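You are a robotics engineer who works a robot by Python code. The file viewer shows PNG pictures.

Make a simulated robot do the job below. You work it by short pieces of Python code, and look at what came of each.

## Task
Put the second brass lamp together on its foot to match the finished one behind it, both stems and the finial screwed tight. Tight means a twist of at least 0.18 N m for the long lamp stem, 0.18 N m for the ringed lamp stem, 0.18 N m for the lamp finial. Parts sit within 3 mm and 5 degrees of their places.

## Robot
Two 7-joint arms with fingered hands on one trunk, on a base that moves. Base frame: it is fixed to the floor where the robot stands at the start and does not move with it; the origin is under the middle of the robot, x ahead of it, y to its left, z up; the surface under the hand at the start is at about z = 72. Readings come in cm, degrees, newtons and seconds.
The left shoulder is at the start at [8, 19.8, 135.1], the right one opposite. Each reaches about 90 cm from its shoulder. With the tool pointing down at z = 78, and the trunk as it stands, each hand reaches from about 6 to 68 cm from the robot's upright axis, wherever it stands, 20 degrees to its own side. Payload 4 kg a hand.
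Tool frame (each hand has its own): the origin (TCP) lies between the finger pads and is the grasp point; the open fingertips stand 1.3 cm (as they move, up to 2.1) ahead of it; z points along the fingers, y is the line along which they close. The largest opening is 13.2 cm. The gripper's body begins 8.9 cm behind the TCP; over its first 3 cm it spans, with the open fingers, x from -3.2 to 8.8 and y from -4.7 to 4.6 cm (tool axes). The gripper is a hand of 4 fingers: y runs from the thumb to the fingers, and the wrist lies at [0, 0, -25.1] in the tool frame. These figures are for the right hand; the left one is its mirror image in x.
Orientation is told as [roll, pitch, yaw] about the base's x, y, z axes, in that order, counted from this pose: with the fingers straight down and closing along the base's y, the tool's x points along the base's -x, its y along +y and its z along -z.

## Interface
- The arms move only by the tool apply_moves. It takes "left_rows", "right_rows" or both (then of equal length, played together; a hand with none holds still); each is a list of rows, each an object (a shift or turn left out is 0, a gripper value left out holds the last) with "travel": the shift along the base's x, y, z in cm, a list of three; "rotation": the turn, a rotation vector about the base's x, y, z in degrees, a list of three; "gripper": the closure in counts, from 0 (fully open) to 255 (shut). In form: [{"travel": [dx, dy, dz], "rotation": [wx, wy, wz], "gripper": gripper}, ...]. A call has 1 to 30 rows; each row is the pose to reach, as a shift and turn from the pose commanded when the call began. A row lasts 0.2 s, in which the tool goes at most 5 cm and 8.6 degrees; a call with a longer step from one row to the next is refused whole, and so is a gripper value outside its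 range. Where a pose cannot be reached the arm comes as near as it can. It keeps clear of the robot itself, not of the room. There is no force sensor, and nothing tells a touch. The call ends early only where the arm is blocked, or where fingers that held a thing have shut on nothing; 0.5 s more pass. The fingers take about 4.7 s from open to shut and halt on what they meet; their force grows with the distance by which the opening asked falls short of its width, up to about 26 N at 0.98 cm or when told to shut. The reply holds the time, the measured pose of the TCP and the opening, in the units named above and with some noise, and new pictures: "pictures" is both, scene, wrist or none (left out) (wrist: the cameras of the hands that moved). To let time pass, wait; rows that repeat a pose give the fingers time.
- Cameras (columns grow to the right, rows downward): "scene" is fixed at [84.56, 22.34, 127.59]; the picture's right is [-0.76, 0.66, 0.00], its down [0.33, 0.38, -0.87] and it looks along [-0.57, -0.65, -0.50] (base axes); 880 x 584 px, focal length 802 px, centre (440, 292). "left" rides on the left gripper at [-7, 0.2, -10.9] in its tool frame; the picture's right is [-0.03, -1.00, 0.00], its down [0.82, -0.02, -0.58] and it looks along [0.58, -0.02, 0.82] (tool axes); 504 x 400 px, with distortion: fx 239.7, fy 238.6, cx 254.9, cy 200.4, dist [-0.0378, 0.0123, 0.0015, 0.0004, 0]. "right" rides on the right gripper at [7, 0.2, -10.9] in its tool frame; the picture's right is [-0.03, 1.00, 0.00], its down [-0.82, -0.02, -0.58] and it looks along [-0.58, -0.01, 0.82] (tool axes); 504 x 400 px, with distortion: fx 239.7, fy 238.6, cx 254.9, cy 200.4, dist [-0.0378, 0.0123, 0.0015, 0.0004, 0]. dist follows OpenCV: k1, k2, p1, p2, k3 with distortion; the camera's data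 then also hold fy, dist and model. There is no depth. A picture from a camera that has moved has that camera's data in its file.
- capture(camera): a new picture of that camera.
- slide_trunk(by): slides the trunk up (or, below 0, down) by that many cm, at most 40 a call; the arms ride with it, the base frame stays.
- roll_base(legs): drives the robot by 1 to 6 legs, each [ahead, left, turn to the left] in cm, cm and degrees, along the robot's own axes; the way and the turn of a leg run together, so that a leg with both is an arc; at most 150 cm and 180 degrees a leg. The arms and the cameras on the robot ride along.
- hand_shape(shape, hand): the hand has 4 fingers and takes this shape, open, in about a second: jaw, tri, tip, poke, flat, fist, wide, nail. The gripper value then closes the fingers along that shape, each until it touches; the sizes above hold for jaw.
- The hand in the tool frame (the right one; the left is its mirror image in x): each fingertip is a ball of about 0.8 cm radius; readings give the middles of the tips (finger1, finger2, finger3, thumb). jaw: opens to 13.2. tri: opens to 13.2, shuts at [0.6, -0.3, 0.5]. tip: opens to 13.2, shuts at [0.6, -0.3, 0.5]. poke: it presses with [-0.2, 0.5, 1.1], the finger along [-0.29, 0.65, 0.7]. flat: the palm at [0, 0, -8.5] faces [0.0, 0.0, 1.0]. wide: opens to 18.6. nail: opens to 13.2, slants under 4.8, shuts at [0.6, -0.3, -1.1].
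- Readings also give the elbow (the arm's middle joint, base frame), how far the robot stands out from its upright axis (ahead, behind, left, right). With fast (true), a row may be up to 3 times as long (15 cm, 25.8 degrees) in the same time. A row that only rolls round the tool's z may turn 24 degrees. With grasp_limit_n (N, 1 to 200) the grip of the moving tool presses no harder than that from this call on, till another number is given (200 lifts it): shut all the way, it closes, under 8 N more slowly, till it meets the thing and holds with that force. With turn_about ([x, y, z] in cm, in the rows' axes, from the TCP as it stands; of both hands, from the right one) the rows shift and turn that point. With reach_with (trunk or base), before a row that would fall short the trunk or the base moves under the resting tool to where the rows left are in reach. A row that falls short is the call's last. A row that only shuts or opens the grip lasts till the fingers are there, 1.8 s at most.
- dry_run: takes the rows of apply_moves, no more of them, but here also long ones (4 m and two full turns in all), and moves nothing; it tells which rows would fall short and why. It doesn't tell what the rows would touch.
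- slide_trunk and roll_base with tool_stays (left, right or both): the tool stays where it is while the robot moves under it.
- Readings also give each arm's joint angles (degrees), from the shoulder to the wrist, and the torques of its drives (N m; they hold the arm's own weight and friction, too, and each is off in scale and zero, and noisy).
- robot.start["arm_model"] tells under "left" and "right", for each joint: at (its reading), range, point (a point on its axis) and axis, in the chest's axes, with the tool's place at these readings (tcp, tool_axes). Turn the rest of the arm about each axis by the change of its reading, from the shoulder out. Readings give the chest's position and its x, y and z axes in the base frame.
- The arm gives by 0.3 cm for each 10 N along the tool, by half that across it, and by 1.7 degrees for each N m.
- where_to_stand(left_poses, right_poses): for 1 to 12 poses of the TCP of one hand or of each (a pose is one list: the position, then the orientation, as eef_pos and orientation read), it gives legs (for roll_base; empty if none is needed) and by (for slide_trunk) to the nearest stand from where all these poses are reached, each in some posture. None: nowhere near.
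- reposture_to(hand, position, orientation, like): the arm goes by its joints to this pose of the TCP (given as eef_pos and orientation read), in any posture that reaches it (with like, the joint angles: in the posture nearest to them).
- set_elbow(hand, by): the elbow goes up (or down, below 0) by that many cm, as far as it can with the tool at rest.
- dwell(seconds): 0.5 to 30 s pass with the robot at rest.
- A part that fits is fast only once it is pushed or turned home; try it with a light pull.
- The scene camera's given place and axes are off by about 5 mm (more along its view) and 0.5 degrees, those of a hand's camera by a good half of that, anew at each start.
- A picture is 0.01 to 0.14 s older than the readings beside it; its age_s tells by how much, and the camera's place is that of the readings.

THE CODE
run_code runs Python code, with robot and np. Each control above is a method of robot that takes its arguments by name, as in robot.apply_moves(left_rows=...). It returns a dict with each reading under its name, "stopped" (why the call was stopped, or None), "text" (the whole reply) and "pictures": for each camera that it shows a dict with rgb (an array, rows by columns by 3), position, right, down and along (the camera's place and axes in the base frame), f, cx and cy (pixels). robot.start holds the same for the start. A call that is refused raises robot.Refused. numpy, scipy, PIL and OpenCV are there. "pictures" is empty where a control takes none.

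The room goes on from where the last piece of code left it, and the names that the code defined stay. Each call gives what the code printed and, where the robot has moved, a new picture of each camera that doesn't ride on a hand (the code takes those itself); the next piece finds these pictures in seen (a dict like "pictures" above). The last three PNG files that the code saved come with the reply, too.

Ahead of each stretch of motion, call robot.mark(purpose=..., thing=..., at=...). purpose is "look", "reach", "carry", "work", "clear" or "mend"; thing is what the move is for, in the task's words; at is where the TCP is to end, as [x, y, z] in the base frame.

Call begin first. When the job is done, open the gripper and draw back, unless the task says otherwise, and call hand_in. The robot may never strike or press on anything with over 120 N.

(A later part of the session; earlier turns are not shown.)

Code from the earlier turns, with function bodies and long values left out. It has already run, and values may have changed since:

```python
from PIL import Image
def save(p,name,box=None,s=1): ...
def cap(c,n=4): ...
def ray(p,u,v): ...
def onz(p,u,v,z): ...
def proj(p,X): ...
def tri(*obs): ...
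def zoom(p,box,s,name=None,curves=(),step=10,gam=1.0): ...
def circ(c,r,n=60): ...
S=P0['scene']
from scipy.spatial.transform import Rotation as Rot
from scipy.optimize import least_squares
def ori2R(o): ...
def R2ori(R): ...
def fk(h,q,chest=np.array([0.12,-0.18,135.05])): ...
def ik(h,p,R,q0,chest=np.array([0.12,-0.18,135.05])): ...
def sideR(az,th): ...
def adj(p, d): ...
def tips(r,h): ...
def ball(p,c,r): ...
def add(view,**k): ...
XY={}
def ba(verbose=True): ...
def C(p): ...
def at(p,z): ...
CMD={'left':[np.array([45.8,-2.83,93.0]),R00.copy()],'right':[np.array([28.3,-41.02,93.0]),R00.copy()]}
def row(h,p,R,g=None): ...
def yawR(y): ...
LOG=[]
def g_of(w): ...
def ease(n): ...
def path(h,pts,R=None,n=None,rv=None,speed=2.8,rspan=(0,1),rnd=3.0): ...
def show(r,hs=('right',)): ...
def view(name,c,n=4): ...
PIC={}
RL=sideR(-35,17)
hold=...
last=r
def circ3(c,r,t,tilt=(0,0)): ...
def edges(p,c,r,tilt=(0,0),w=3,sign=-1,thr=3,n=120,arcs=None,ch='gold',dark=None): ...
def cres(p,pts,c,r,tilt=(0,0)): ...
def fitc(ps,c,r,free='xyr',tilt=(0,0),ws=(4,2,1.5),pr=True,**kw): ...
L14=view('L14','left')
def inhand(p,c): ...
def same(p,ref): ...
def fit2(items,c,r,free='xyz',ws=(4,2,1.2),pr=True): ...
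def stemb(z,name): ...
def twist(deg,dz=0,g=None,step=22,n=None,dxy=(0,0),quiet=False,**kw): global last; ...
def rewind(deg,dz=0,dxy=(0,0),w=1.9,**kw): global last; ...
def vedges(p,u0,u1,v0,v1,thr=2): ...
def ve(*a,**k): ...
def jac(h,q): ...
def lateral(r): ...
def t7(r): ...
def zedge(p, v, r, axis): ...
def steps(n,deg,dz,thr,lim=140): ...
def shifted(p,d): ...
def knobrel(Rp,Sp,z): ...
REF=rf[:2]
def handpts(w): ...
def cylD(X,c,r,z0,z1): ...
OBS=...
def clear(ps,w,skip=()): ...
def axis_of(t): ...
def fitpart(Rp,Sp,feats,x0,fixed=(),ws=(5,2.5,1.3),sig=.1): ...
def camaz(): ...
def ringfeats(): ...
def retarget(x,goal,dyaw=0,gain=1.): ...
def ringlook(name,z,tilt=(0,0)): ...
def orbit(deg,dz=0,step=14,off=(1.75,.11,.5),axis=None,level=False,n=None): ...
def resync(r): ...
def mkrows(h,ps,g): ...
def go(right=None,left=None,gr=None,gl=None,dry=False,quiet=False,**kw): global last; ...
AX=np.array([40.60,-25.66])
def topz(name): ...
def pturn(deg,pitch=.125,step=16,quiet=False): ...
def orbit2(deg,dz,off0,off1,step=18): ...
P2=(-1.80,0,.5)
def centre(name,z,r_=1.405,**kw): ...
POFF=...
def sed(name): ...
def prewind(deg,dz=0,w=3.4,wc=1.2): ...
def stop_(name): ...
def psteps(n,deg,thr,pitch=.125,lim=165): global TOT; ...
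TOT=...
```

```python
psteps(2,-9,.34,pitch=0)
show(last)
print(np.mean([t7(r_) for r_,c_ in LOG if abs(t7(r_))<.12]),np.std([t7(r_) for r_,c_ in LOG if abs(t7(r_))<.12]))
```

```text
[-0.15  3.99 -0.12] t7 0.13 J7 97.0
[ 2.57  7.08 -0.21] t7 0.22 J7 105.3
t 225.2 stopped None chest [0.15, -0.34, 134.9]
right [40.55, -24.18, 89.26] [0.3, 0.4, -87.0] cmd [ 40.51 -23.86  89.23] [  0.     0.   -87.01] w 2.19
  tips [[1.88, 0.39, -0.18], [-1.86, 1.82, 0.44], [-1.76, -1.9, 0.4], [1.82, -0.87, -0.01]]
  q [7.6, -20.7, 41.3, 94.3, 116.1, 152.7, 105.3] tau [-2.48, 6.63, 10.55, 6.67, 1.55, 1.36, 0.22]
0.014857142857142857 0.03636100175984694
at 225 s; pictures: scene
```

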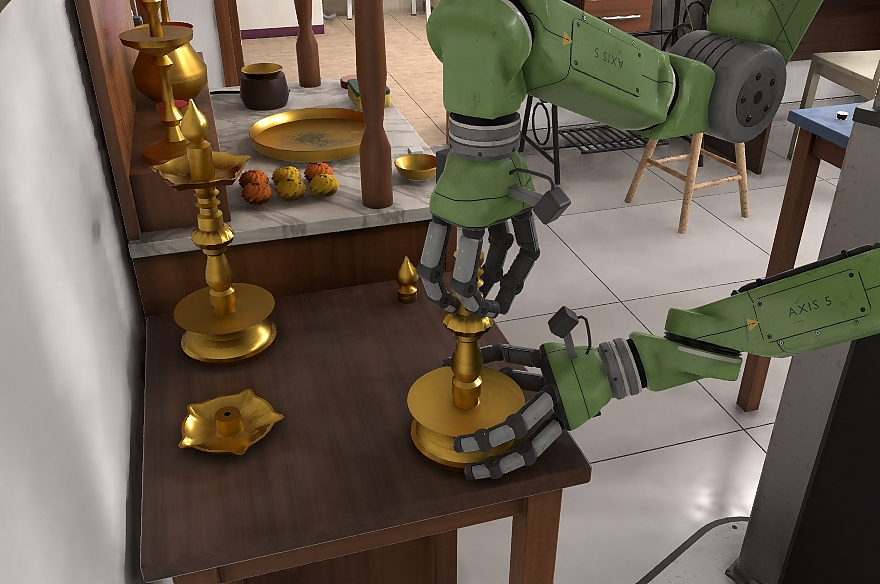

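```python
P1=(1.83,0,.5)
AX=np.array([40.62,-25.68])
pr=orbit2(40,-.08,POFF,P1,step=6);ps=hold('right')+pr
d=go(ps,gr=g_of(3.6),dry=True)
if 'every row' in d['text']:
    r=go(ps,gr=g_of(3.6));POFF=P1
    ih=centre('46',93.55)
```

```text
8 every row is in reach
t 230.1 stopped None chest [0.13, -0.12, 134.95]
right [41.73, -26.92, 89.11] [0.1, 0.1, -47.2] cmd [ 41.87 -27.02  89.15] [  0.     0.   -47.01] w 3.53
  tips [[1.73, 2.59, 0.42], [-1.81, 2.58, 0.58], [-1.82, -2.61, 0.48], [1.79, -2.58, 0.57]]
  q [12.0, -20.9, 48.2, 85.0, 120.6, 147.3, 65.7] tau [0.76, 7.56, 11.15, 6.65, -0.11, 0.09, 0.0]
[40.596, -25.648, 93.564, 1.405, 0.0, 0.0] [109] med 0.1
in hand [ 1.81  0.03 -4.51]
at 230 s; pictures: scene, a.png
```

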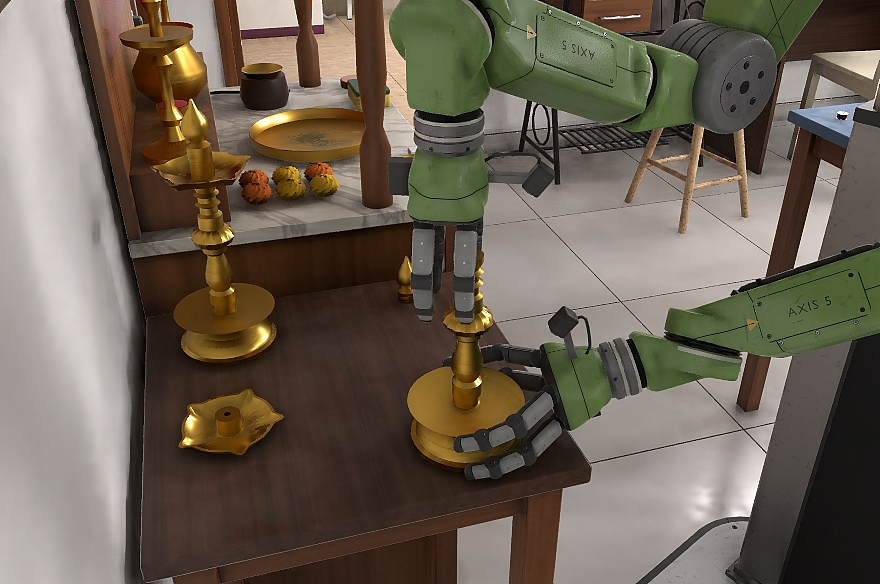

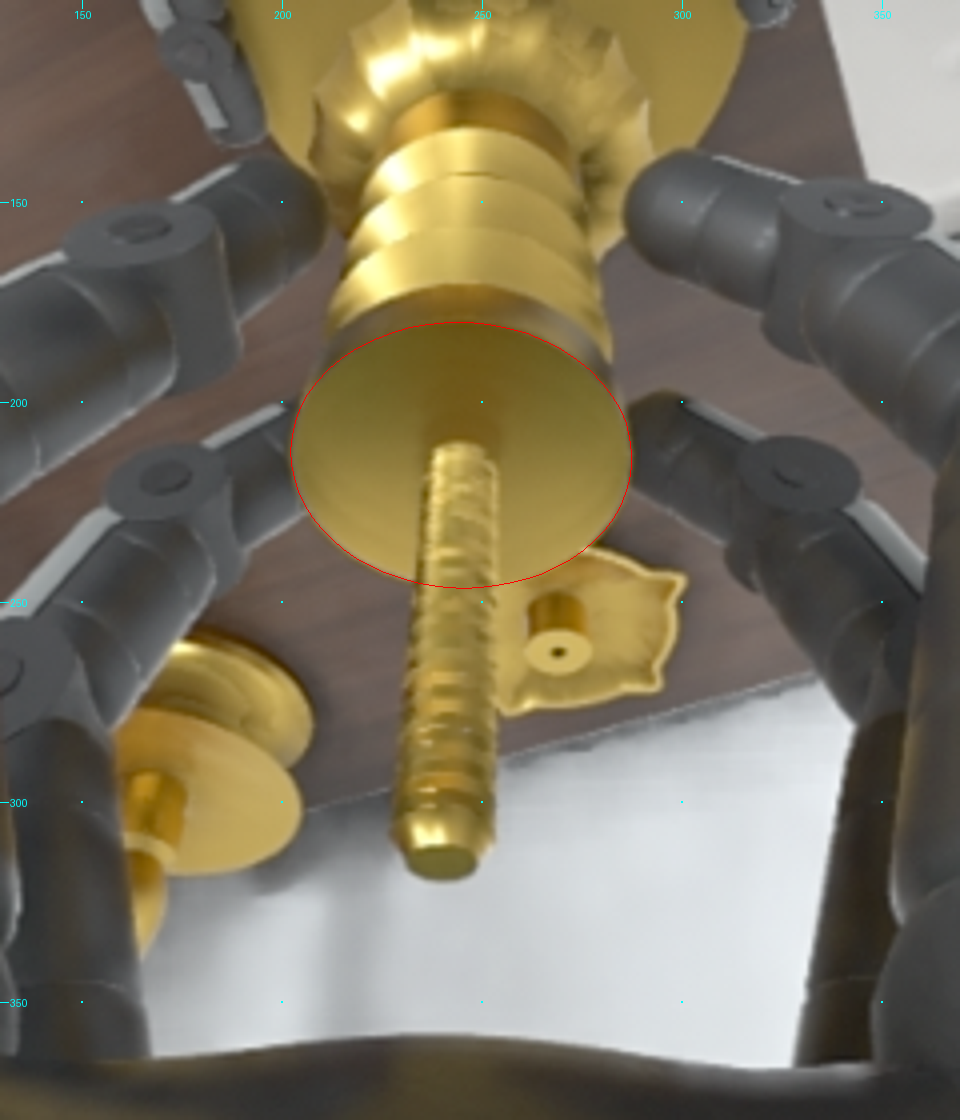

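```python
def maxis(r,off):
    w=lateral(r);d=-(ori2R(r['right_orientation'])@np.array(off))/100
    return -(w[2]+d[0]*w[1]-d[1]*w[0])
print('far pair:',[round(maxis(r_,P2),2) for r_,c_ in LOG[-6:-1]])
r=go(hold('right'),gr=255);print(lateral(r),maxis(r,POFF))
for i in range(4):
    r=pturn(-8,0,quiet=True);m=maxis(last,POFF);print('  about axis',round(m,3),'lag',round(last['right_orientation'][2]-R2ori(CMD['right'][1])[2],2),last['right_fingertips'])
    if not r or m>.36 or np.linalg.norm(lateral(last)[:2])>7: break
```

```text
far pair: [np.float64(0.16), np.float64(0.24), np.float64(0.27), np.float64(0.13), np.float64(0.26)]
t 233.1 stopped None chest [0.14, -0.16, 134.94]
right [41.74, -26.97, 89.07] [0.0, 0.1, -47.3] cmd [ 41.87 -27.02  89.15] [  0.     0.   -47.01] w 1.47
  tips [[1.77, 1.84, 0.46], [-1.82, 0.48, 0.33], [-1.84, -0.46, 0.43], [1.92, -1.77, 0.5]]
  q [12.0, -20.8, 48.2, 84.9, 120.5, 147.3, 65.7] tau [-0.64, 9.5, 13.32, 9.09, 0.46, 0.04, 0.0]
[3.09 1.39 0.01] -0.06916458535645081
[ 1.72  0.99 -0.23] t7 0.24 J7 72.2
  about axis 0.194 lag 0.11 [[1.79, 1.7, 0.38], [-1.82, 0.48, 0.33], [-1.84, -0.46, 0.43], [1.72, -1.75, 0.53]]
[ 1.14 -0.09 -0.36] t7 0.37 J7 78.7
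  about axis 0.341 lag 0.51 [[1.79, 1.7, 0.38], [-1.82, 0.48, 0.33], [-1.84, -0.46, 0.43], [1.66, -1.75, 0.5]]
[ 1.5   2.49 -0.51] t7 0.52 J7 85.5
  about axis 0.467 lag 0.81 [[1.79, 1.7, 0.38], [-1.82, 0.48, 0.33], [-1.84, -0.46, 0.43], [1.61, -1.82, 0.47]]
at 235 s; pictures: scene
```

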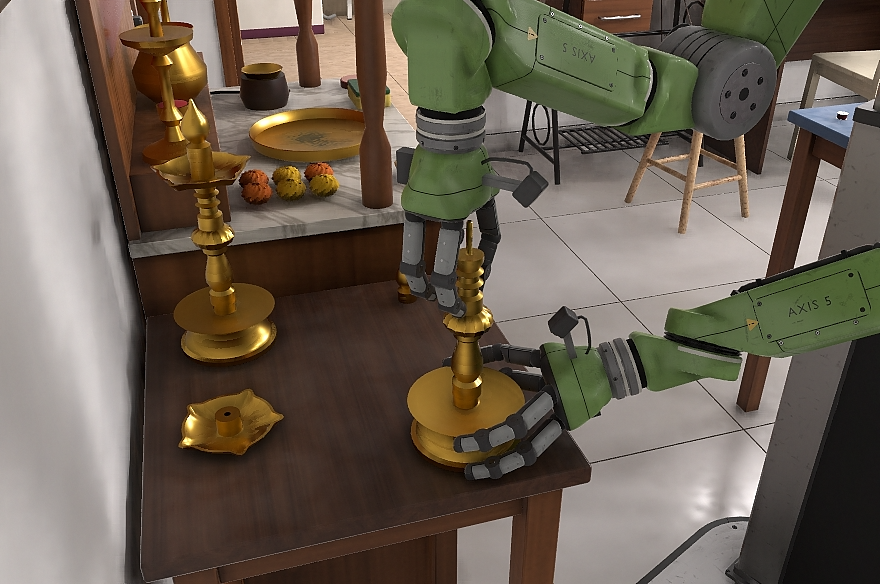

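```python
Sc=C(S);B=XY['bowl']
for z in [73.6,73.8,74.0]:
    P=np.array([onz(Sc,*uv,z)[:2]-B for uv in [(283.3,416),(248,388.7),(187,404),(178,446),(241,454)]]);print(z,np.linalg.norm(P,axis=1),np.degrees(np.arctan2(P[:,1],P[:,0]))%72,P.mean(0))
best=[]
for zz in np.arange(94.9,95.9,.1):
  for a0 in np.arange(0,72,1.):
    uv=proj(Sc,[np.r_[REF+5.6*np.array([np.cos(t),np.sin(t)]),zz] for t in np.radians(a0+72*np.arange(5))])
    best.append((sum(np.linalg.norm(uv-o,axis=1).min()**2 for o in [(250,156),(149.7,166)]),zz,a0))
print(sorted(best)[:4]);_,zz,aref=min(best)
zoom(Sc,(140,130,270,210),10,'a.png',gam=.8,curves=[[np.r_[REF+5.6*np.array([np.cos(t),np.sin(t)]),zz]] for t in np.radians(aref+72*np.arange(5))])
zoom(C(L14),(225,20,340,80),11,'b.png',curves=[circ(np.r_[B,74.42],1.3),circ(np.r_[B,73.55],4.7)])
def leanR(yaw,lean): return yawR(yaw)@Rot.from_rotvec([0,-lean,0],degrees=True).as_matrix()
print(leanR(-24,10)[:,2])
for lean in [10,13,16]:
    R=leanR(-24,lean);p=np.r_[B,73.95]-R@P1;print(lean,p,end=' ');go([(CMD['right'][0]+[0,0,10],CMD['right'][1]),(p+[0,0,12],R),(p,R)],dry=True)
```

```text
73.6 [5.8  5.39 5.64 5.85 5.96] [0.51 2.11 4.03 5.01 2.56] [0.11 0.21]
73.8 [5.84 5.15 5.44 5.95 6.19] [70.06  0.68  5.91  7.21  2.29] [0.21 0.45]
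74.0 [5.9  4.91 5.24 6.06 6.43] [67.66 71.12  7.93  9.33  2.04] [0.31 0.69]
[(np.float64(4.071213824315818), np.float64(95.1), np.float64(31.0)), (np.float64(4.127104953480632), np.float64(95.1), np.float64(30.0)), (np.float64(4.410220524952431), np.float64(95.19999999999999), np.float64(31.0)), (np.float64(4.437299074489129), np.float64(95.19999999999999), np.float64(30.0))]
[ 0.16 -0.07 -0.98]
10 [ 60.79 -43.22  74.76] 3 every row is in reach
13 [ 60.75 -43.2   74.85] 3 every row is in reach
16 [ 60.7  -43.18  74.94] 3 every row is in reach
at 235 s; pictures: scene, a.png, b.png
```

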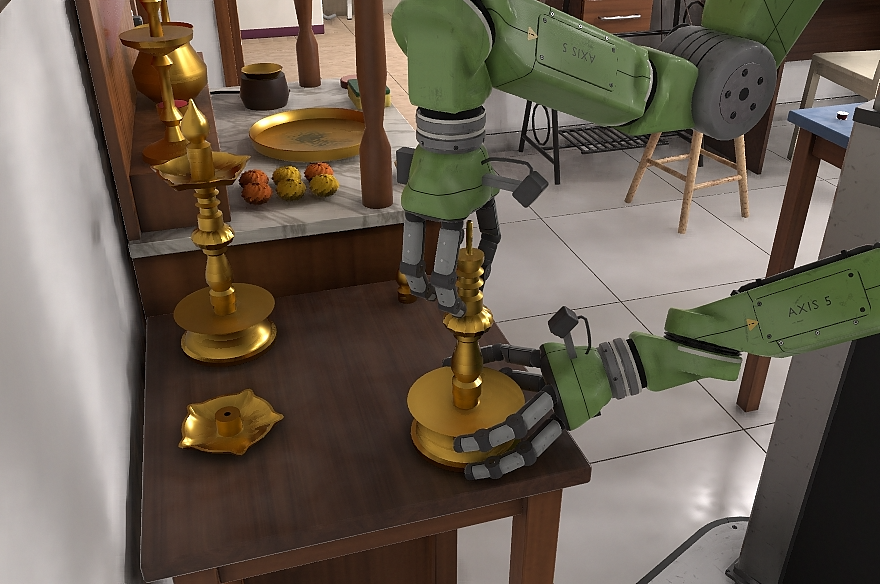

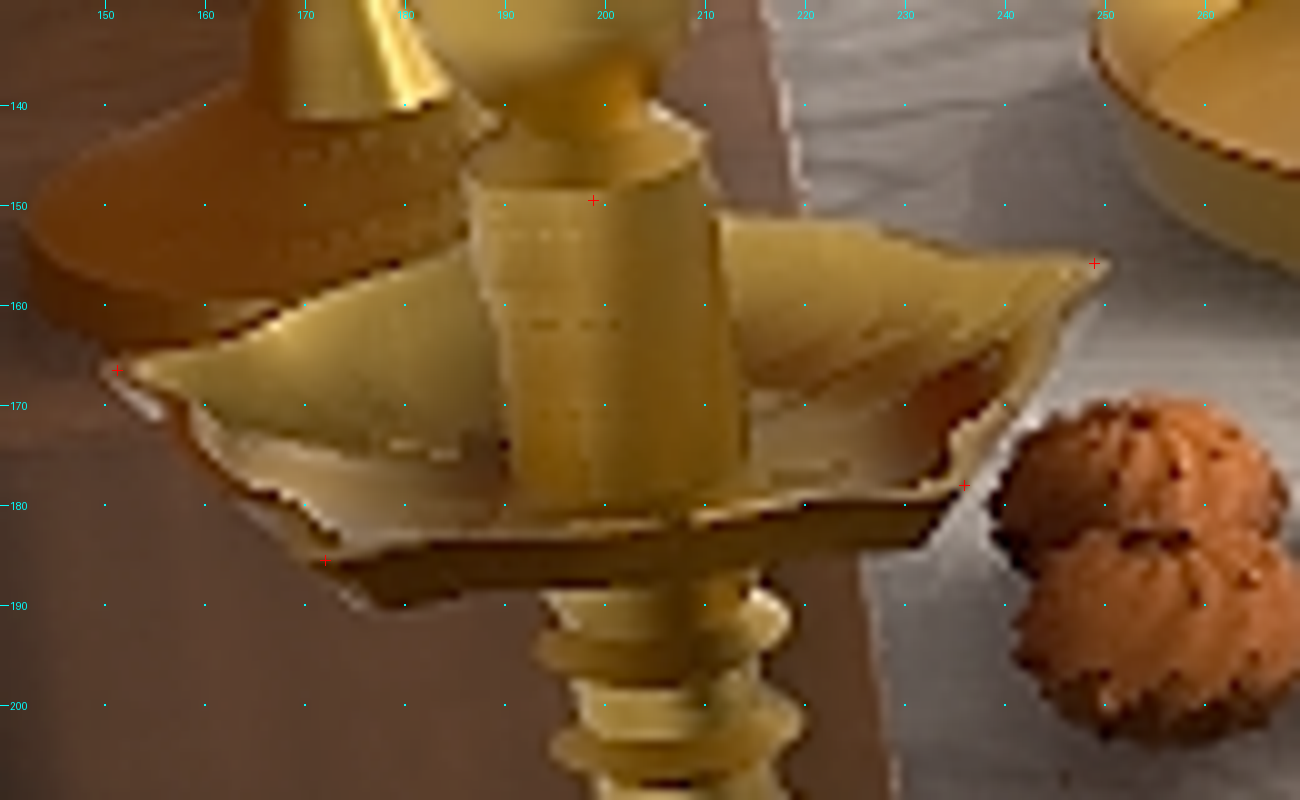

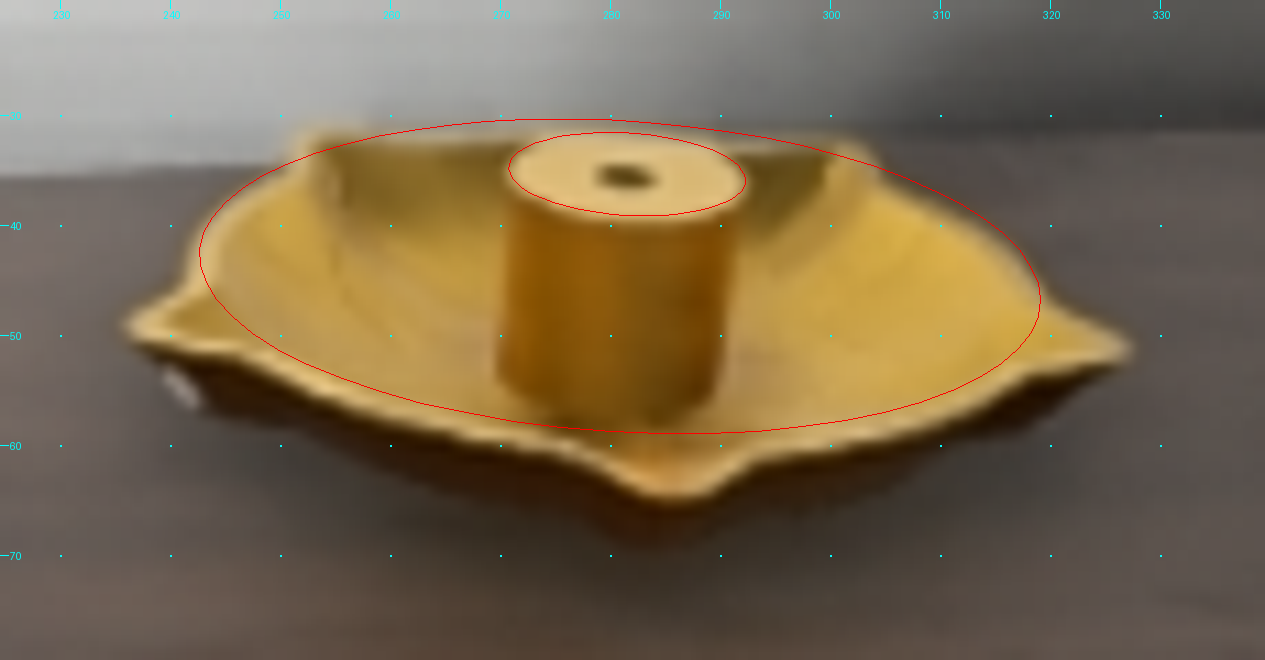

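```python
def family(p,R,base=(0,0,0),dz=0):
    Rb=Rot.from_rotvec([0,0,-base[2]],degrees=True).as_matrix();p=Rb@(np.array(p)-[base[0],base[1],dz]);R=Rb@R
    q=np.array([10,-40,80,66,125,140,20.]);out=[]
    for q2 in range(-50,-14,4):
        def f(v):
            qq=np.insert(v,1,q2);a,b,_=fk('right',qq);return np.r_[a-p,Rot.from_matrix(b@R.T).as_rotvec()*30]
        s=least_squares(f,np.delete(q,1))
        if s.cost<1e-3:
            q=np.insert(s.x,1,q2);out.append((q2,round(q[2]),round(q[3]),round(q[5])))
    return out
for lean in [10,13,20]:
    for yw in [3.7,-68.3,75.7]:
        R=leanR(yw,lean);print('bowl',lean,yw,family(np.r_[AX,99.6]-R@P1,R))
for base,dz in [((0,0,0),0),((0,0,0),1.5),((0,0,-10),0),((0,0,-10),2)]:
    print('fin',base,dz,family(np.r_[AX,101.2],yawR(0),base,dz));print('   ',family(np.r_[AX,100],yawR(0),base,dz))
```

```text
bowl 10 3.7 [(-50, 95, 71, 135), (-46, 90, 75, 140), (-42, 84, 79, 145), (-38, 78, 84, 151), (-34, 72, 88, 157), (-30, 66, 92, 166)]
bowl 10 -68.3 [(-50, 101, 62, 139), (-46, 94, 68, 144), (-42, 88, 72, 151), (-38, 82, 77, 158), (-34, 76, 82, 168)]
bowl 10 75.7 [(-50, 107, 53, 141), (-46, 100, 59, 148), (-42, 93, 65, 156), (-38, 87, 70, 166)]
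bowl 13 3.7 [(-50, 90, 78, 134), (-46, 85, 82, 138), (-42, 79, 86, 143), (-38, 74, 90, 148), (-34, 68, 94, 154), (-30, 62, 98, 161), (-26, 56, 102, 170)]
bowl 13 -68.3 [(-50, 98, 67, 139), (-46, 92, 71, 144), (-42, 86, 76, 150), (-38, 80, 80, 157), (-34, 74, 85, 165)]
bowl 13 75.7 [(-50, 107, 52, 141), (-46, 100, 59, 148), (-42, 93, 65, 156), (-38, 87, 70, 166)]
bowl 20 3.7 [(-50, 79, 92, 128), (-46, 74, 96, 132), (-42, 69, 99, 136), (-38, 64, 102, 140), (-34, 58, 106, 144), (-30, 53, 110, 149), (-26, 47, 113, 154), (-22, 41, 117, 159), (-18, 35, 121, 166)]
bowl 20 -68.3 [(-50, 92, 74, 138), (-46, 86, 78, 142), (-42, 81, 82, 147), (-38, 75, 87, 153), (-34, 69, 91, 159), (-30, 63, 95, 168)]
bowl 20 75.7 [(-50, 108, 50, 141), (-46, 101, 57, 148), (-42, 94, 63, 155), (-38, 87, 68, 165)]
fin (0, 0, 0) 0 [(-50, 109, 52, 144), (-46, 102, 58, 152), (-42, 96, 64, 161)]
    [(-50, 107, 52, 141), (-46, 100, 58, 148), (-42, 94, 64, 156), (-38, 87, 70, 167)]
fin (0, 0, 0) 1.5 [(-50, 107, 52, 141), (-46, 100, 58, 148), (-42, 93, 64, 155), (-38, 87, 70, 166)]
    [(-50, 106, 52, 138), (-46, 98, 59, 144), (-42, 91, 65, 152), (-38, 85, 70, 160), (-34, 78, 75, 174)]
fin (0, 0, -10) 0 [(-42, 124, 19, 126), (-38, 107, 41, 142), (-34, 98, 50, 152), (-30, 90, 58, 164)]
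    [(-42, 120, 24, 127), (-38, 105, 42, 140), (-34, 96, 52, 149), (-30, 87, 59, 159), (-26, 80, 66, 180)]
fin (0, 0, -10) 2 [(-42, 118, 26, 126), (-38, 104, 43, 139), (-34, 94, 52, 148), (-30, 86, 60, 157), (-26, 78, 67, 170)]
    [(-42, 115, 27, 125), (-38, 102, 43, 136), (-34, 92, 53, 145), (-30, 84, 61, 153), (-26, 76, 67, 163)]
at 235 s; pictures: none, as the robot has not moved
```

```python
OBS['new']=(AX,2.5,72,93.6);OBS['stud']=(AX,.4,93,97)
RB=leanR(-24,12);pB=np.r_[B,73.85]-RB@P1;pre=pB+[0,0,3.5]
p0=CMD['right'][0]
pr=path('right',[p0+CMD['right'][1]@[-5,0,0]+[0,0,.8],[52,-40,86],pre+[0,0,2.5],pre],RB,rspan=(.25,.92),n=17,rnd=3)
print(clear(pr[6:],3.6,skip=('lcam',)))
RL2=sideR(-48,2);l0=CMD['left'][0]
pl=path('left',[l0-RL[:,2]*8.5,np.r_[AX,84.5]-np.r_[RL2[:2,2],0]*11],RL2,rspan=(.45,1),n=17,rnd=2)
H=handpts(13.2)*[-1,1,1,1];print('left to plate',[round(float((cylD(p+H[:,:3]@R.T,AX,6.05,76.2,76.9)-H[:,3]).min()),1) for p,R in pl])
H=handpts(3.6);print('right to stem',[round(float((cylD(p+H[:,:3]@R.T,AX,1.41,87.7,93.6)-H[:,3]).min()),1) for p,R in pr],[round(float((cylD(p+H[:,:3]@R.T,AX,.3,93,97)-H[:,3]).min()),1) for p,R in pr])
d=go(pr,pl,dry=True)
q=np.array(last['right_joint angles'])
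for p,R in pr[8::2]+[(pB,RB)]:
    q,e=ik('right',p,R,q);_,_,P=fk('right',q);seg=np.array([P[3]+(P[5]-P[3])*t for t in np.linspace(0,1,20)]);print(q.round(),round(e,2),'forearm to stud',cylD(seg,AX,.3,93,97).min().round(1),'to ref',cylD(seg,REF,1.6,93,103).min().round(1))
```

```text
{'refplate': 6.75, 'refstem': 8.81, 'refbowl': 6.68, 'new': 4.19, 'fin': 20.76, 'stud': 3.04}
left to plate [0.5, 0.4, 0.4, 0.5, 0.9, 1.4, 2.1, 3.0, 3.9, 4.4, 4.8, 5.5, 6.3, 7.0, 7.6, 8.0, 8.1]
right to stem [0.4, 0.6, 1.4, 2.8, 4.5, 4.9, 4.7, 5.1, 6.1, 7.3, 8.7, 10.4, 12.2, 13.7, 14.0, 14.0, 14.0] [0.2, 0.3, 1.2, 2.6, 2.3, 2.3, 3.1, 4.5, 6.3, 8.1, 9.8, 11.5, 13.4, 15.0, 15.5, 15.7, 15.8]
17 every row is in reach
[ 23.   7.  29.  69. 136. 124.  74.] 0.0 forearm to stud 14.4 to ref 20.6
[ 24.  15.  23.  61. 143. 111.  70.] 0.0 forearm to stud 13.7 to ref 18.4
[ 24.  24.  15.  52. 150.  97.  66.] 0.0 forearm to stud 13.5 to ref 17.0
[ 24.  32.   9.  44. 155.  86.  65.] 0.0 forearm to stud 13.4 to ref 16.3
[ 24.  33.   7.  42. 156.  83.  66.] 0.0 forearm to stud 13.1 to ref 16.3
[ 24.  40.  -0.  33. 160.  71.  70.] 0.0 forearm to stud 12.8 to ref 16.3
at 235 s; pictures: scene
```

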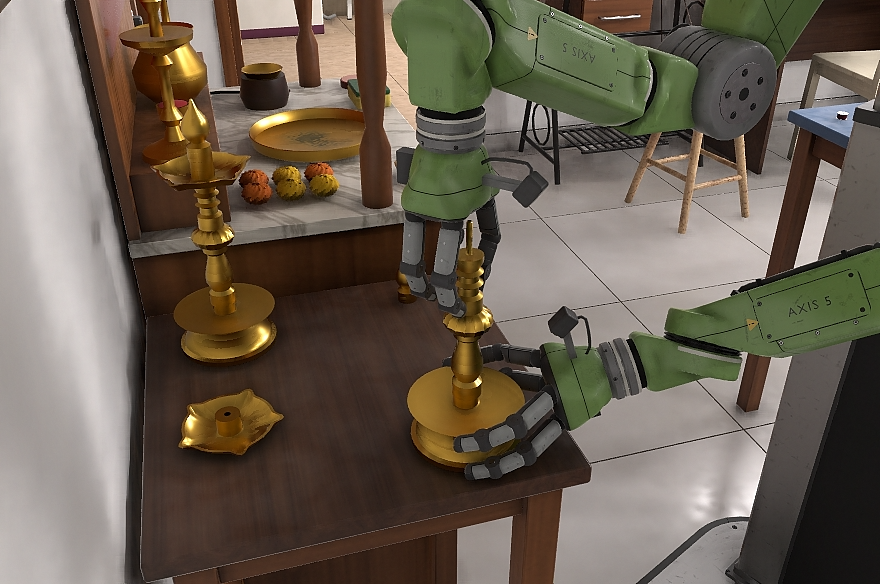

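```python
pr=path('right',[p0+CMD['right'][1]@[-5.5,0,0]+[0,0,1.6],[52,-40,87],pre+[0,0,2.5],pre],RB,rspan=(.25,.92),n=17,rnd=3)
robot.mark(purpose='clear',thing='ringed lamp stem and lamp foot',at=list(map(float,pr[4][0])))
r=go(hold('right'),hold('left'),g_of(3.8),0);
robot.mark(purpose='reach',thing='lamp oil bowl',at=list(map(float,pB)))
r=go(pr,pl)
R47=view('R47','right');S47=view('S47','scene',8);L47=view('L47','left')
hb=fitc([C(R47)],np.r_[B,74.42],1.3,'xyr',ws=(8,4,1.5),ch='lum',sign=0,thr=1.5);hh=fitc([C(R47)],hb[:3],.33,'xyr',ws=(3,1.5),ch='lum',sign=1)
print(inhand(R47,hh[:3]),'want',RB.T@(np.r_[B,74.42]-pre))
zoom(C(R47),(100,0,400,300),4,'a.png',step=50,curves=[circ(hb[:3],hb[3]),circ(hb[:3]-[0,0,1],4.75)])
zoom(C(L47),(0,0,504,400),2,'b.png',step=50)
```

```text
t 236.9 stopped None chest [0.09, -0.15, 135.04]
right [41.26, -27.38, 89.2] [0.0, 0.4, -71.1] cmd [ 41.22 -27.41  89.15] [  0.     0.   -71.01] w 3.84
  tips [[1.77, 2.76, 0.53], [-1.81, 2.68, 0.51], [-1.7, -2.78, 0.49], [1.77, -2.71, 0.47]]
  q [13.0, -19.4, 43.8, 89.3, 117.9, 150.6, 85.9] tau [0.11, 7.0, 10.59, 6.59, 0.06, 0.04, -0.02]
left [40.63, -25.7, 74.85] [-1.4, -72.8, -34.0] cmd [ 40.82 -25.72  74.82] [  0. -73. -35.] w 13.09
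  tips [[-1.93, 7.38, 0.49], [1.81, 7.43, 0.45], [1.8, -7.39, 0.48], [-1.93, -7.36, 0.52]]
  q [-67.5, 19.3, -12.1, 47.4, 55.6, 39.2, 29.2] tau [-0.7, 10.95, 5.66, 5.65, -0.53, 0.33, -0.07]
t 240.8 stopped None chest [0.23, -0.15, 134.96]
right [60.78, -43.05, 78.13] [0.2, -11.6, -24.3] cmd [ 60.76 -43.21  78.22] [ -0. -12. -24.] w 3.84
  tips [[1.77, 2.76, 0.53], [-1.81, 2.68, 0.51], [-1.7, -2.78, 0.49], [1.77, -2.71, 0.47]]
  q [23.9, 33.1, 6.6, 43.2, 155.6, 84.6, 65.9] tau [0.07, 16.33, 12.62, 7.07, -0.09, -0.09, 0.0]
left [33.04, -17.53, 84.43] [-5.1, -87.9, -43.3] cmd [ 33.26 -17.51  84.5 ] [  0. -88. -48.] w 13.09
  tips [[-1.93, 7.38, 0.49], [1.81, 7.43, 0.45], [1.8, -7.39, 0.48], [-1.93, -7.36, 0.52]]
  q [-65.7, -12.2, -8.2, 85.6, 30.8, 32.6, 46.8] tau [-0.69, 3.55, 3.2, 6.51, -0.31, 0.51, -0.08]
[59.132, -42.27, 74.42, 1.3, 0.0, 0.0] [120] med 0.09
[59.127, -42.268, 74.42, 0.318, 0.0, 0.0] [120] med 0.01
[2.46 0.01 3.25] want [ 2.44 -0.    3.37]
at 241 s; pictures: scene, a.png, b.png
```

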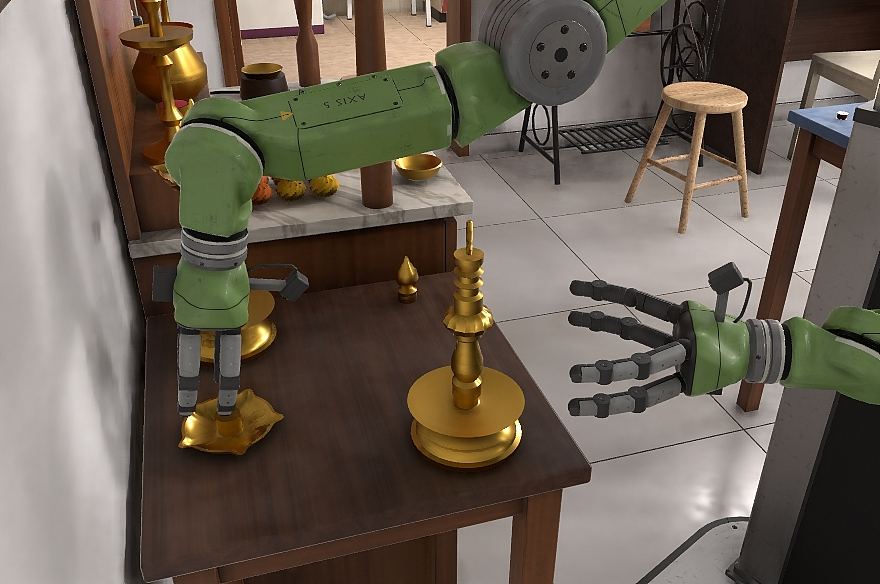

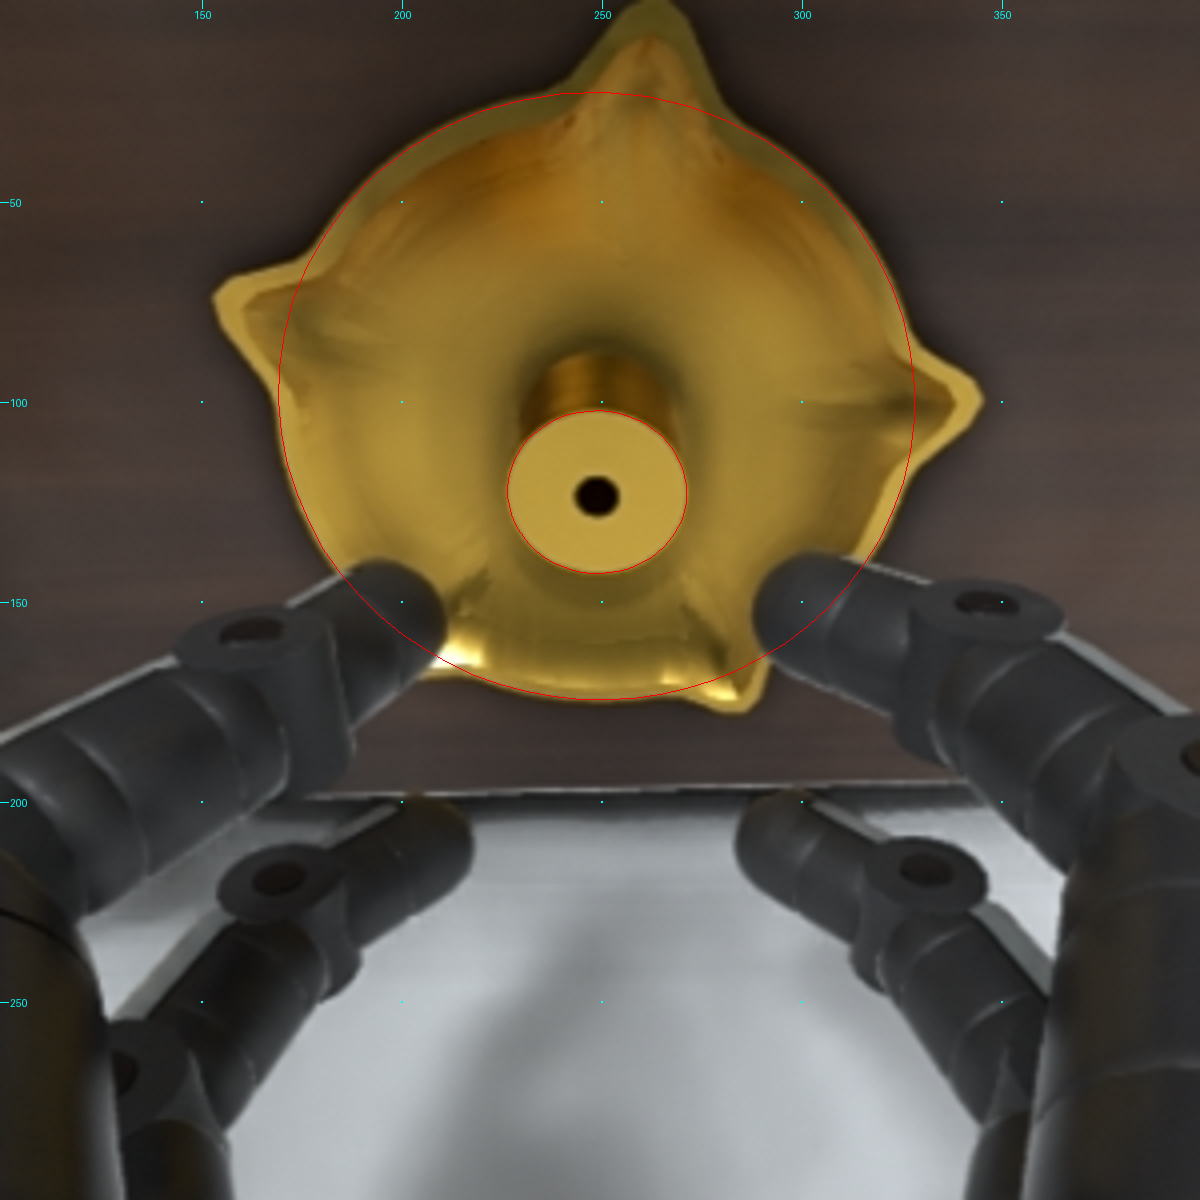

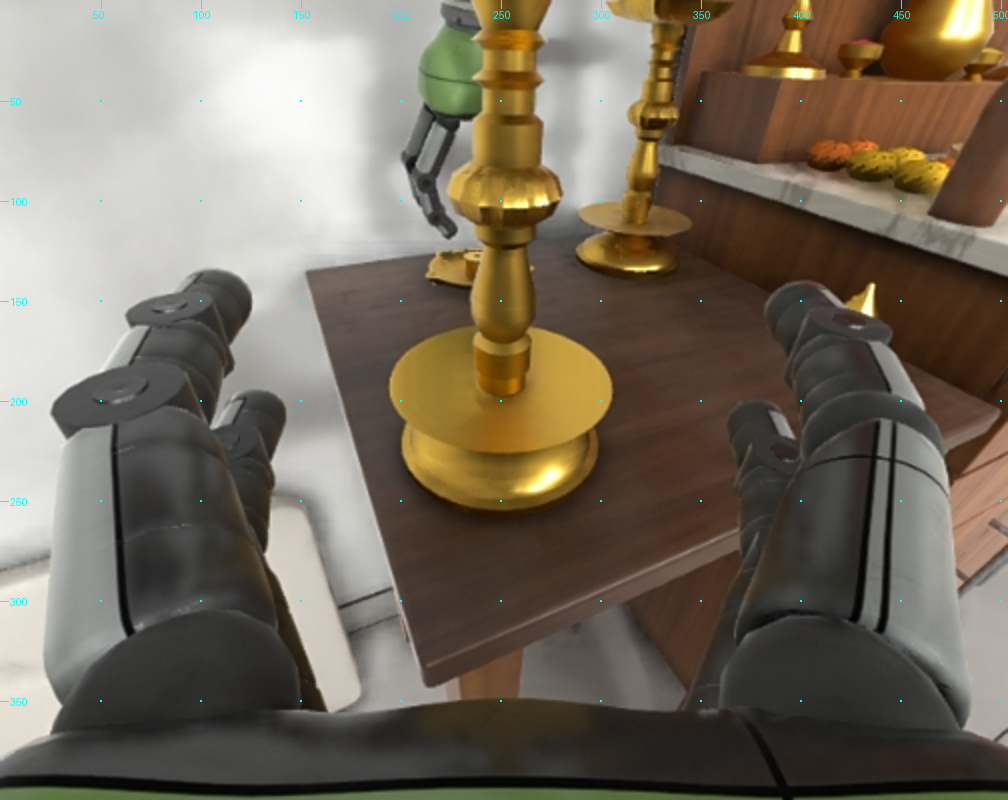

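```python
r=go(path('right',[pB+[-.03,0,.05]],n=4),gr=g_of(3.4))
R48=view('R48','right');hh=fitc([C(R48)],np.r_[B,74.42],.318,'xy',ws=(7,3,1.5),ch='lum',sign=1);ih=inhand(R48,hh[:3]);want=RB.T@(np.r_[B,74.42]-pB)-[.06,0,0];print(ih,want)
e=RB@(ih-want);e[2]=0;print(e)
if np.linalg.norm(e)<.35:
    r=go(path('right',[CMD['right'][0]+e*.8],n=1)*2,gr=255)
    R49=view('R49','right');h0=fitc([C(R49)],np.r_[B,74.42],.318,'xy',ws=(7,3,1.5),ch='lum',sign=1);print(inhand(R49,h0[:3]))
    if r['right_fingertips'][0][1]>1.3:
        robot.mark(purpose='carry',thing='lamp oil bowl',at=[42.3,-25.55,96.3])
        c0=r['chest position'][2];r=robot.slide_trunk(by=7);last=r;print(r['text'])
        for h in CMD: CMD[h][0]=CMD[h][0]+[0,0,7]
        R50=view('R50','right');L50=view('L50','left');S50=view('S50','scene',8)
        im=Image.new('RGB',(1800,800))
        for i,p in enumerate([R48,R49,R50]): im.paste(zoom(p,(100,0,400,300),2,step=50),(600*i,0))
        im.crop((0,0,1800,600)).save('a.png');zoom(C(L50),(150,0,360,210),5,'b.png',step=50,curves=[circ(np.r_[AX,93.53],1.405),circ(np.r_[AX,96.93],.21)])
```

```text
t 242.1 stopped None chest [0.24, -0.14, 134.96]
right [60.79, -43.22, 74.76] [0.2, -11.6, -24.4] cmd [ 60.73 -43.21  74.77] [ -0. -12. -24.] w 3.22
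  tips [[1.83, 2.52, 0.52], [-1.73, 2.46, 0.5], [-1.83, -2.48, 0.61], [1.78, -2.45, 0.55]]
  q [24.0, 39.4, -0.2, 34.9, 159.6, 73.6, 69.8] tau [0.22, 16.6, 11.9, 6.67, -0.06, -0.1, -0.02]
[59.16, -42.348, 74.42, 0.318, 0.0, 0.0] [120] med 0.11
[ 1.68  0.1  -0.08] [ 1.65 -0.   -0.06]
[0.01 0.1  0.  ]
t 244.9 stopped None chest [0.28, -0.17, 134.96]
right [60.63, -43.11, 74.7] [0.2, -11.6, -24.4] cmd [ 60.74 -43.13  74.77] [ -0. -12. -24.] w 1.25
  tips [[1.78, 1.79, 0.56], [-1.8, 0.67, 0.37], [-1.79, -0.37, 0.4], [1.84, -1.64, 0.43]]
  q [23.9, 38.6, 0.4, 35.8, 159.3, 74.4, 69.7] tau [-0.04, 19.07, 13.17, 7.39, -0.05, -0.23, 0.0]
[59.155, -42.066, 74.42, 0.318, 0.0, 0.0] [120] med 0.1
[ 1.76  0.14 -0.14]
time_s: 246.3
left_eef_pos: [33.22, -17.54, 91.63]
left_orientation: [-5.4, -87.7, -43.0]
left_gripper_width: 13.09
left_shape: jaw
left_fingertips: [[-1.93, 7.38, 0.49], [1.81, 7.43, 0.45], [1.8, -7.39, 0.48], [-1.93, -7.36, 0.52]]
left_joint angles: [-65.7, -11.9, -8.6, 85.6, 30.7, 32.7, 47.0]
left_joint torques: [-0.44, 2.83, 3.1, 6.45, -0.26, 0.48, -0.1]
left_elbow: [5.75, 25.26, 108.71]
right_eef_pos: [60.65, -43.17, 81.97]
right_orientation: [0.2, -11.7, -24.4]
right_gripper_width: 1.25
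right_shape: tri
right_fingertips: [[1.78, 1.79, 0.56], [-1.8, 0.67, 0.37], [-1.79, -0.37, 0.4], [1.77, -1.56, 0.44]]
right_joint angles: [23.9, 38.0, 2.0, 34.7, 159.4, 74.2, 69.7]
right_joint torques: [-0.34, 17.99, 13.11, 7.6, -0.09, -0.18, -0.02]
right_elbow: [29.92, -29.49, 118.43]
trunk travel left (down, up): [-83.0, 1.0]
robot x, y, heading: [-0.26, -0.24, 0.1]
stands out: [64.7, 27.5, 32.7, 48.3]
chest position: [0.36, -0.17, 141.95]
chest axes: [[1.0, 0.0, -0.0022], [0.0, 1.0, 0.0014], [0.0022, -0.0014, 1.0]]
at 246 s; pictures: scene, a.png, b.png
```

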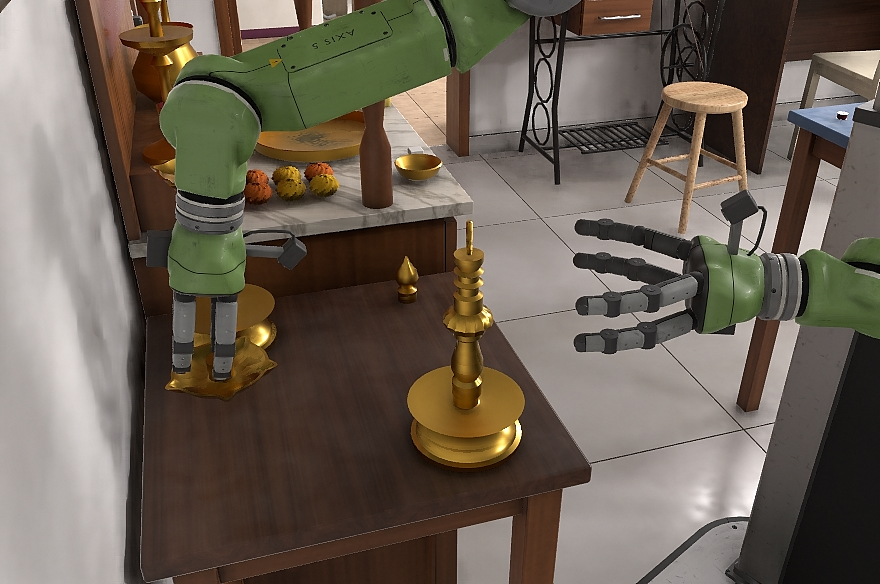

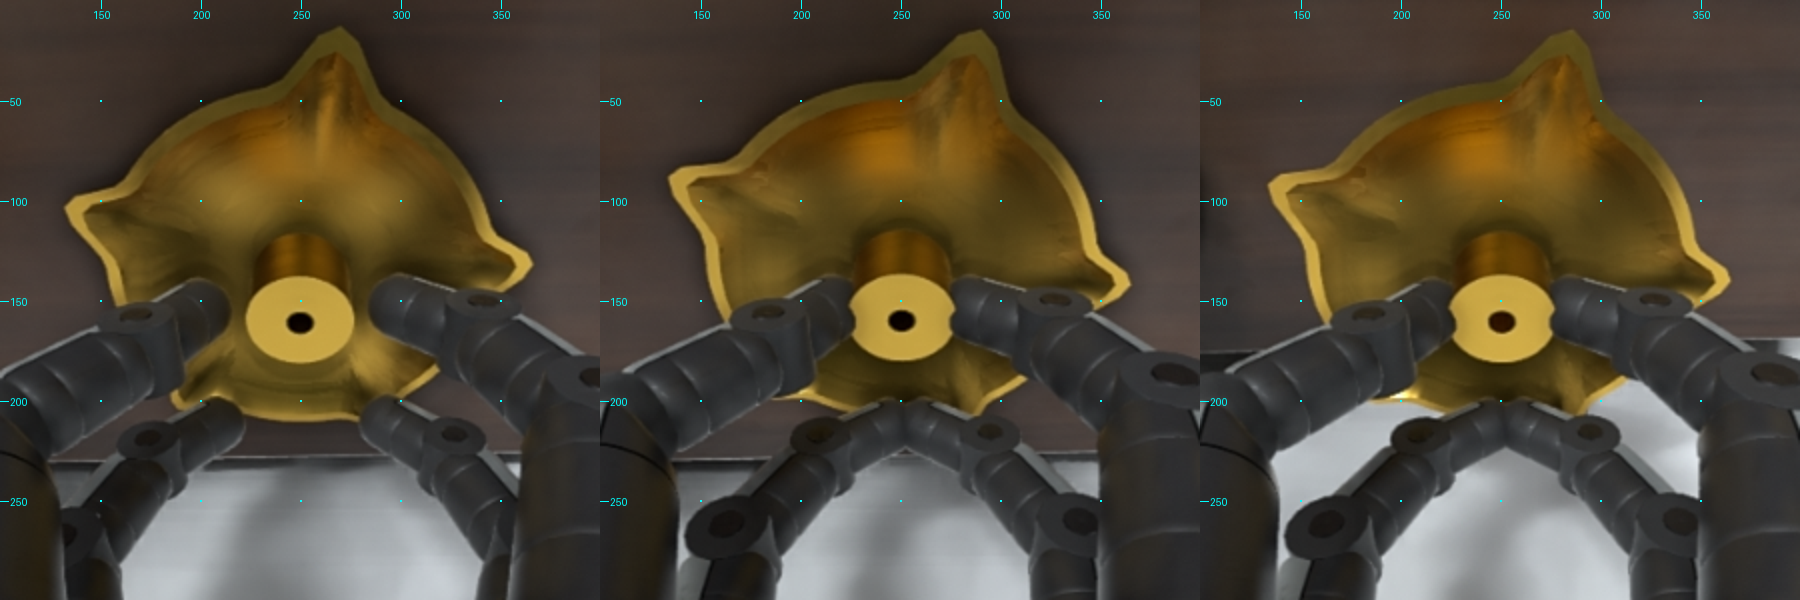

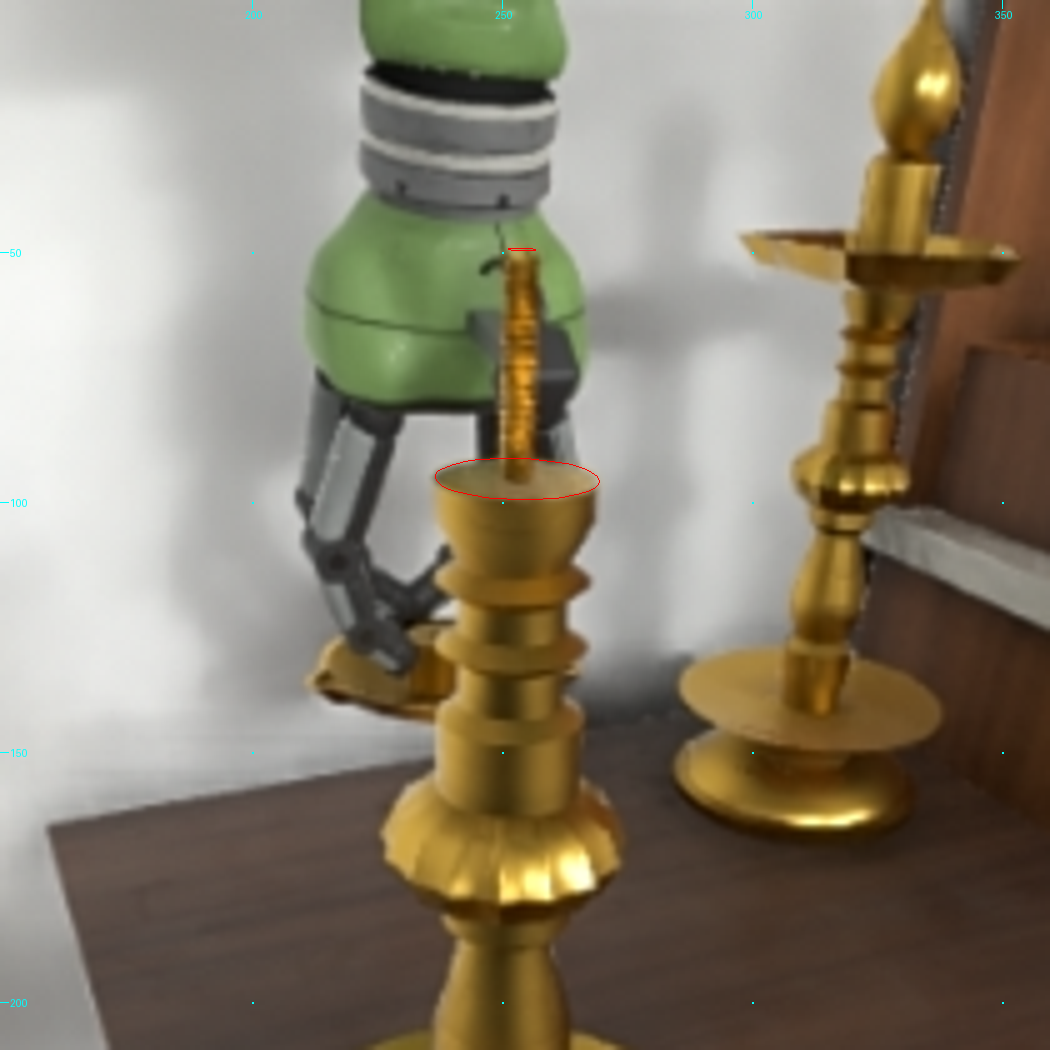

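```python
rim=fitc([C(R47)],hb[:3]-[0,0,1],4.75,'zr',ws=(3,1.5),ch='gold');HR=rim[2]-72.02;RR=rim[3]
def spouts(p,x,uvs):
    ax=axis_of(x[3:5]);c=x[:3]+ax*HR;out=[]
    for uv in uvs:
        o,d=ray(p,*uv);P=o+d*((c-o)@ax)/(d@ax)-c;out.append((round(float(np.linalg.norm(P)),2),round(float(np.degrees(np.arctan2(P[1],P[0]))%72),1)))
    return out
bf=[('R',2.4,.318,dict(sign=1)),('R',2.4,1.3,dict(sign=0,thr=2)),('R',HR,RR,dict(sign=-1,ch='gold',n=144))]
x,Rs,cR,cS=fitpart(R48,S50,bf,np.r_[hh[:2],72.02,0,0]);print(spouts(Rs,x,[(268.5,12.5),(131,103),(365.7,131.5)]))
x,Rs,cR,cS=fitpart(R50,S50,bf,np.r_[59.15,-42.2,79.2,0,0],ws=(7,3,1.3));sp=spouts(Rs,x,[(285,14.2),(133.7,91.5),(364.7,139)]);print(sp)
zoom(Rs,(100,0,400,250),4,'a.png',step=50,curves=cR)
st=fitc([C(L50),C(S50)],np.r_[AX,93.53],1.405,'xyz',ws=(2,1.3),ch='lum',sign=0,thr=2)
tipz=tri((C(L50),253.6,49.0),(C(S50),469,220.5));print(tipz)
zoom(C(S50),(445,210,495,270),14,'b.png',curves=[circ(st[:3],1.405),circ(st[:3]+[0,0,3.4],.21)])
```

```text
[59.132, -42.27, 73.445, 4.785, 0.0, 0.0] [73] med 0.1
bottom [ 59.13 -42.34  72.07] tilt [-0.2 -0.1] cam shift [0. 0. 0.] [72, 72, 74] [0.1, 0.1, 0.07]
[(5.73, 3.3), (5.76, 2.8), (5.72, 3.1)]
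bottom [ 59.17 -42.19  79.25] tilt [-0.32  0.08] cam shift [ 0.  0. -0.] [72, 61, 70] [0.17, 0.11, 0.09]
[(5.73, 69.9), (5.73, 69.2), (5.71, 70.3)]
[40.526, -25.798, 93.537, 1.405, 0.0, 0.0] [102, 111] med 0.2
(array([ 40.64, -25.68,  96.98]), [0.031, 0.031])
at 246 s; pictures: a.png, b.png
```

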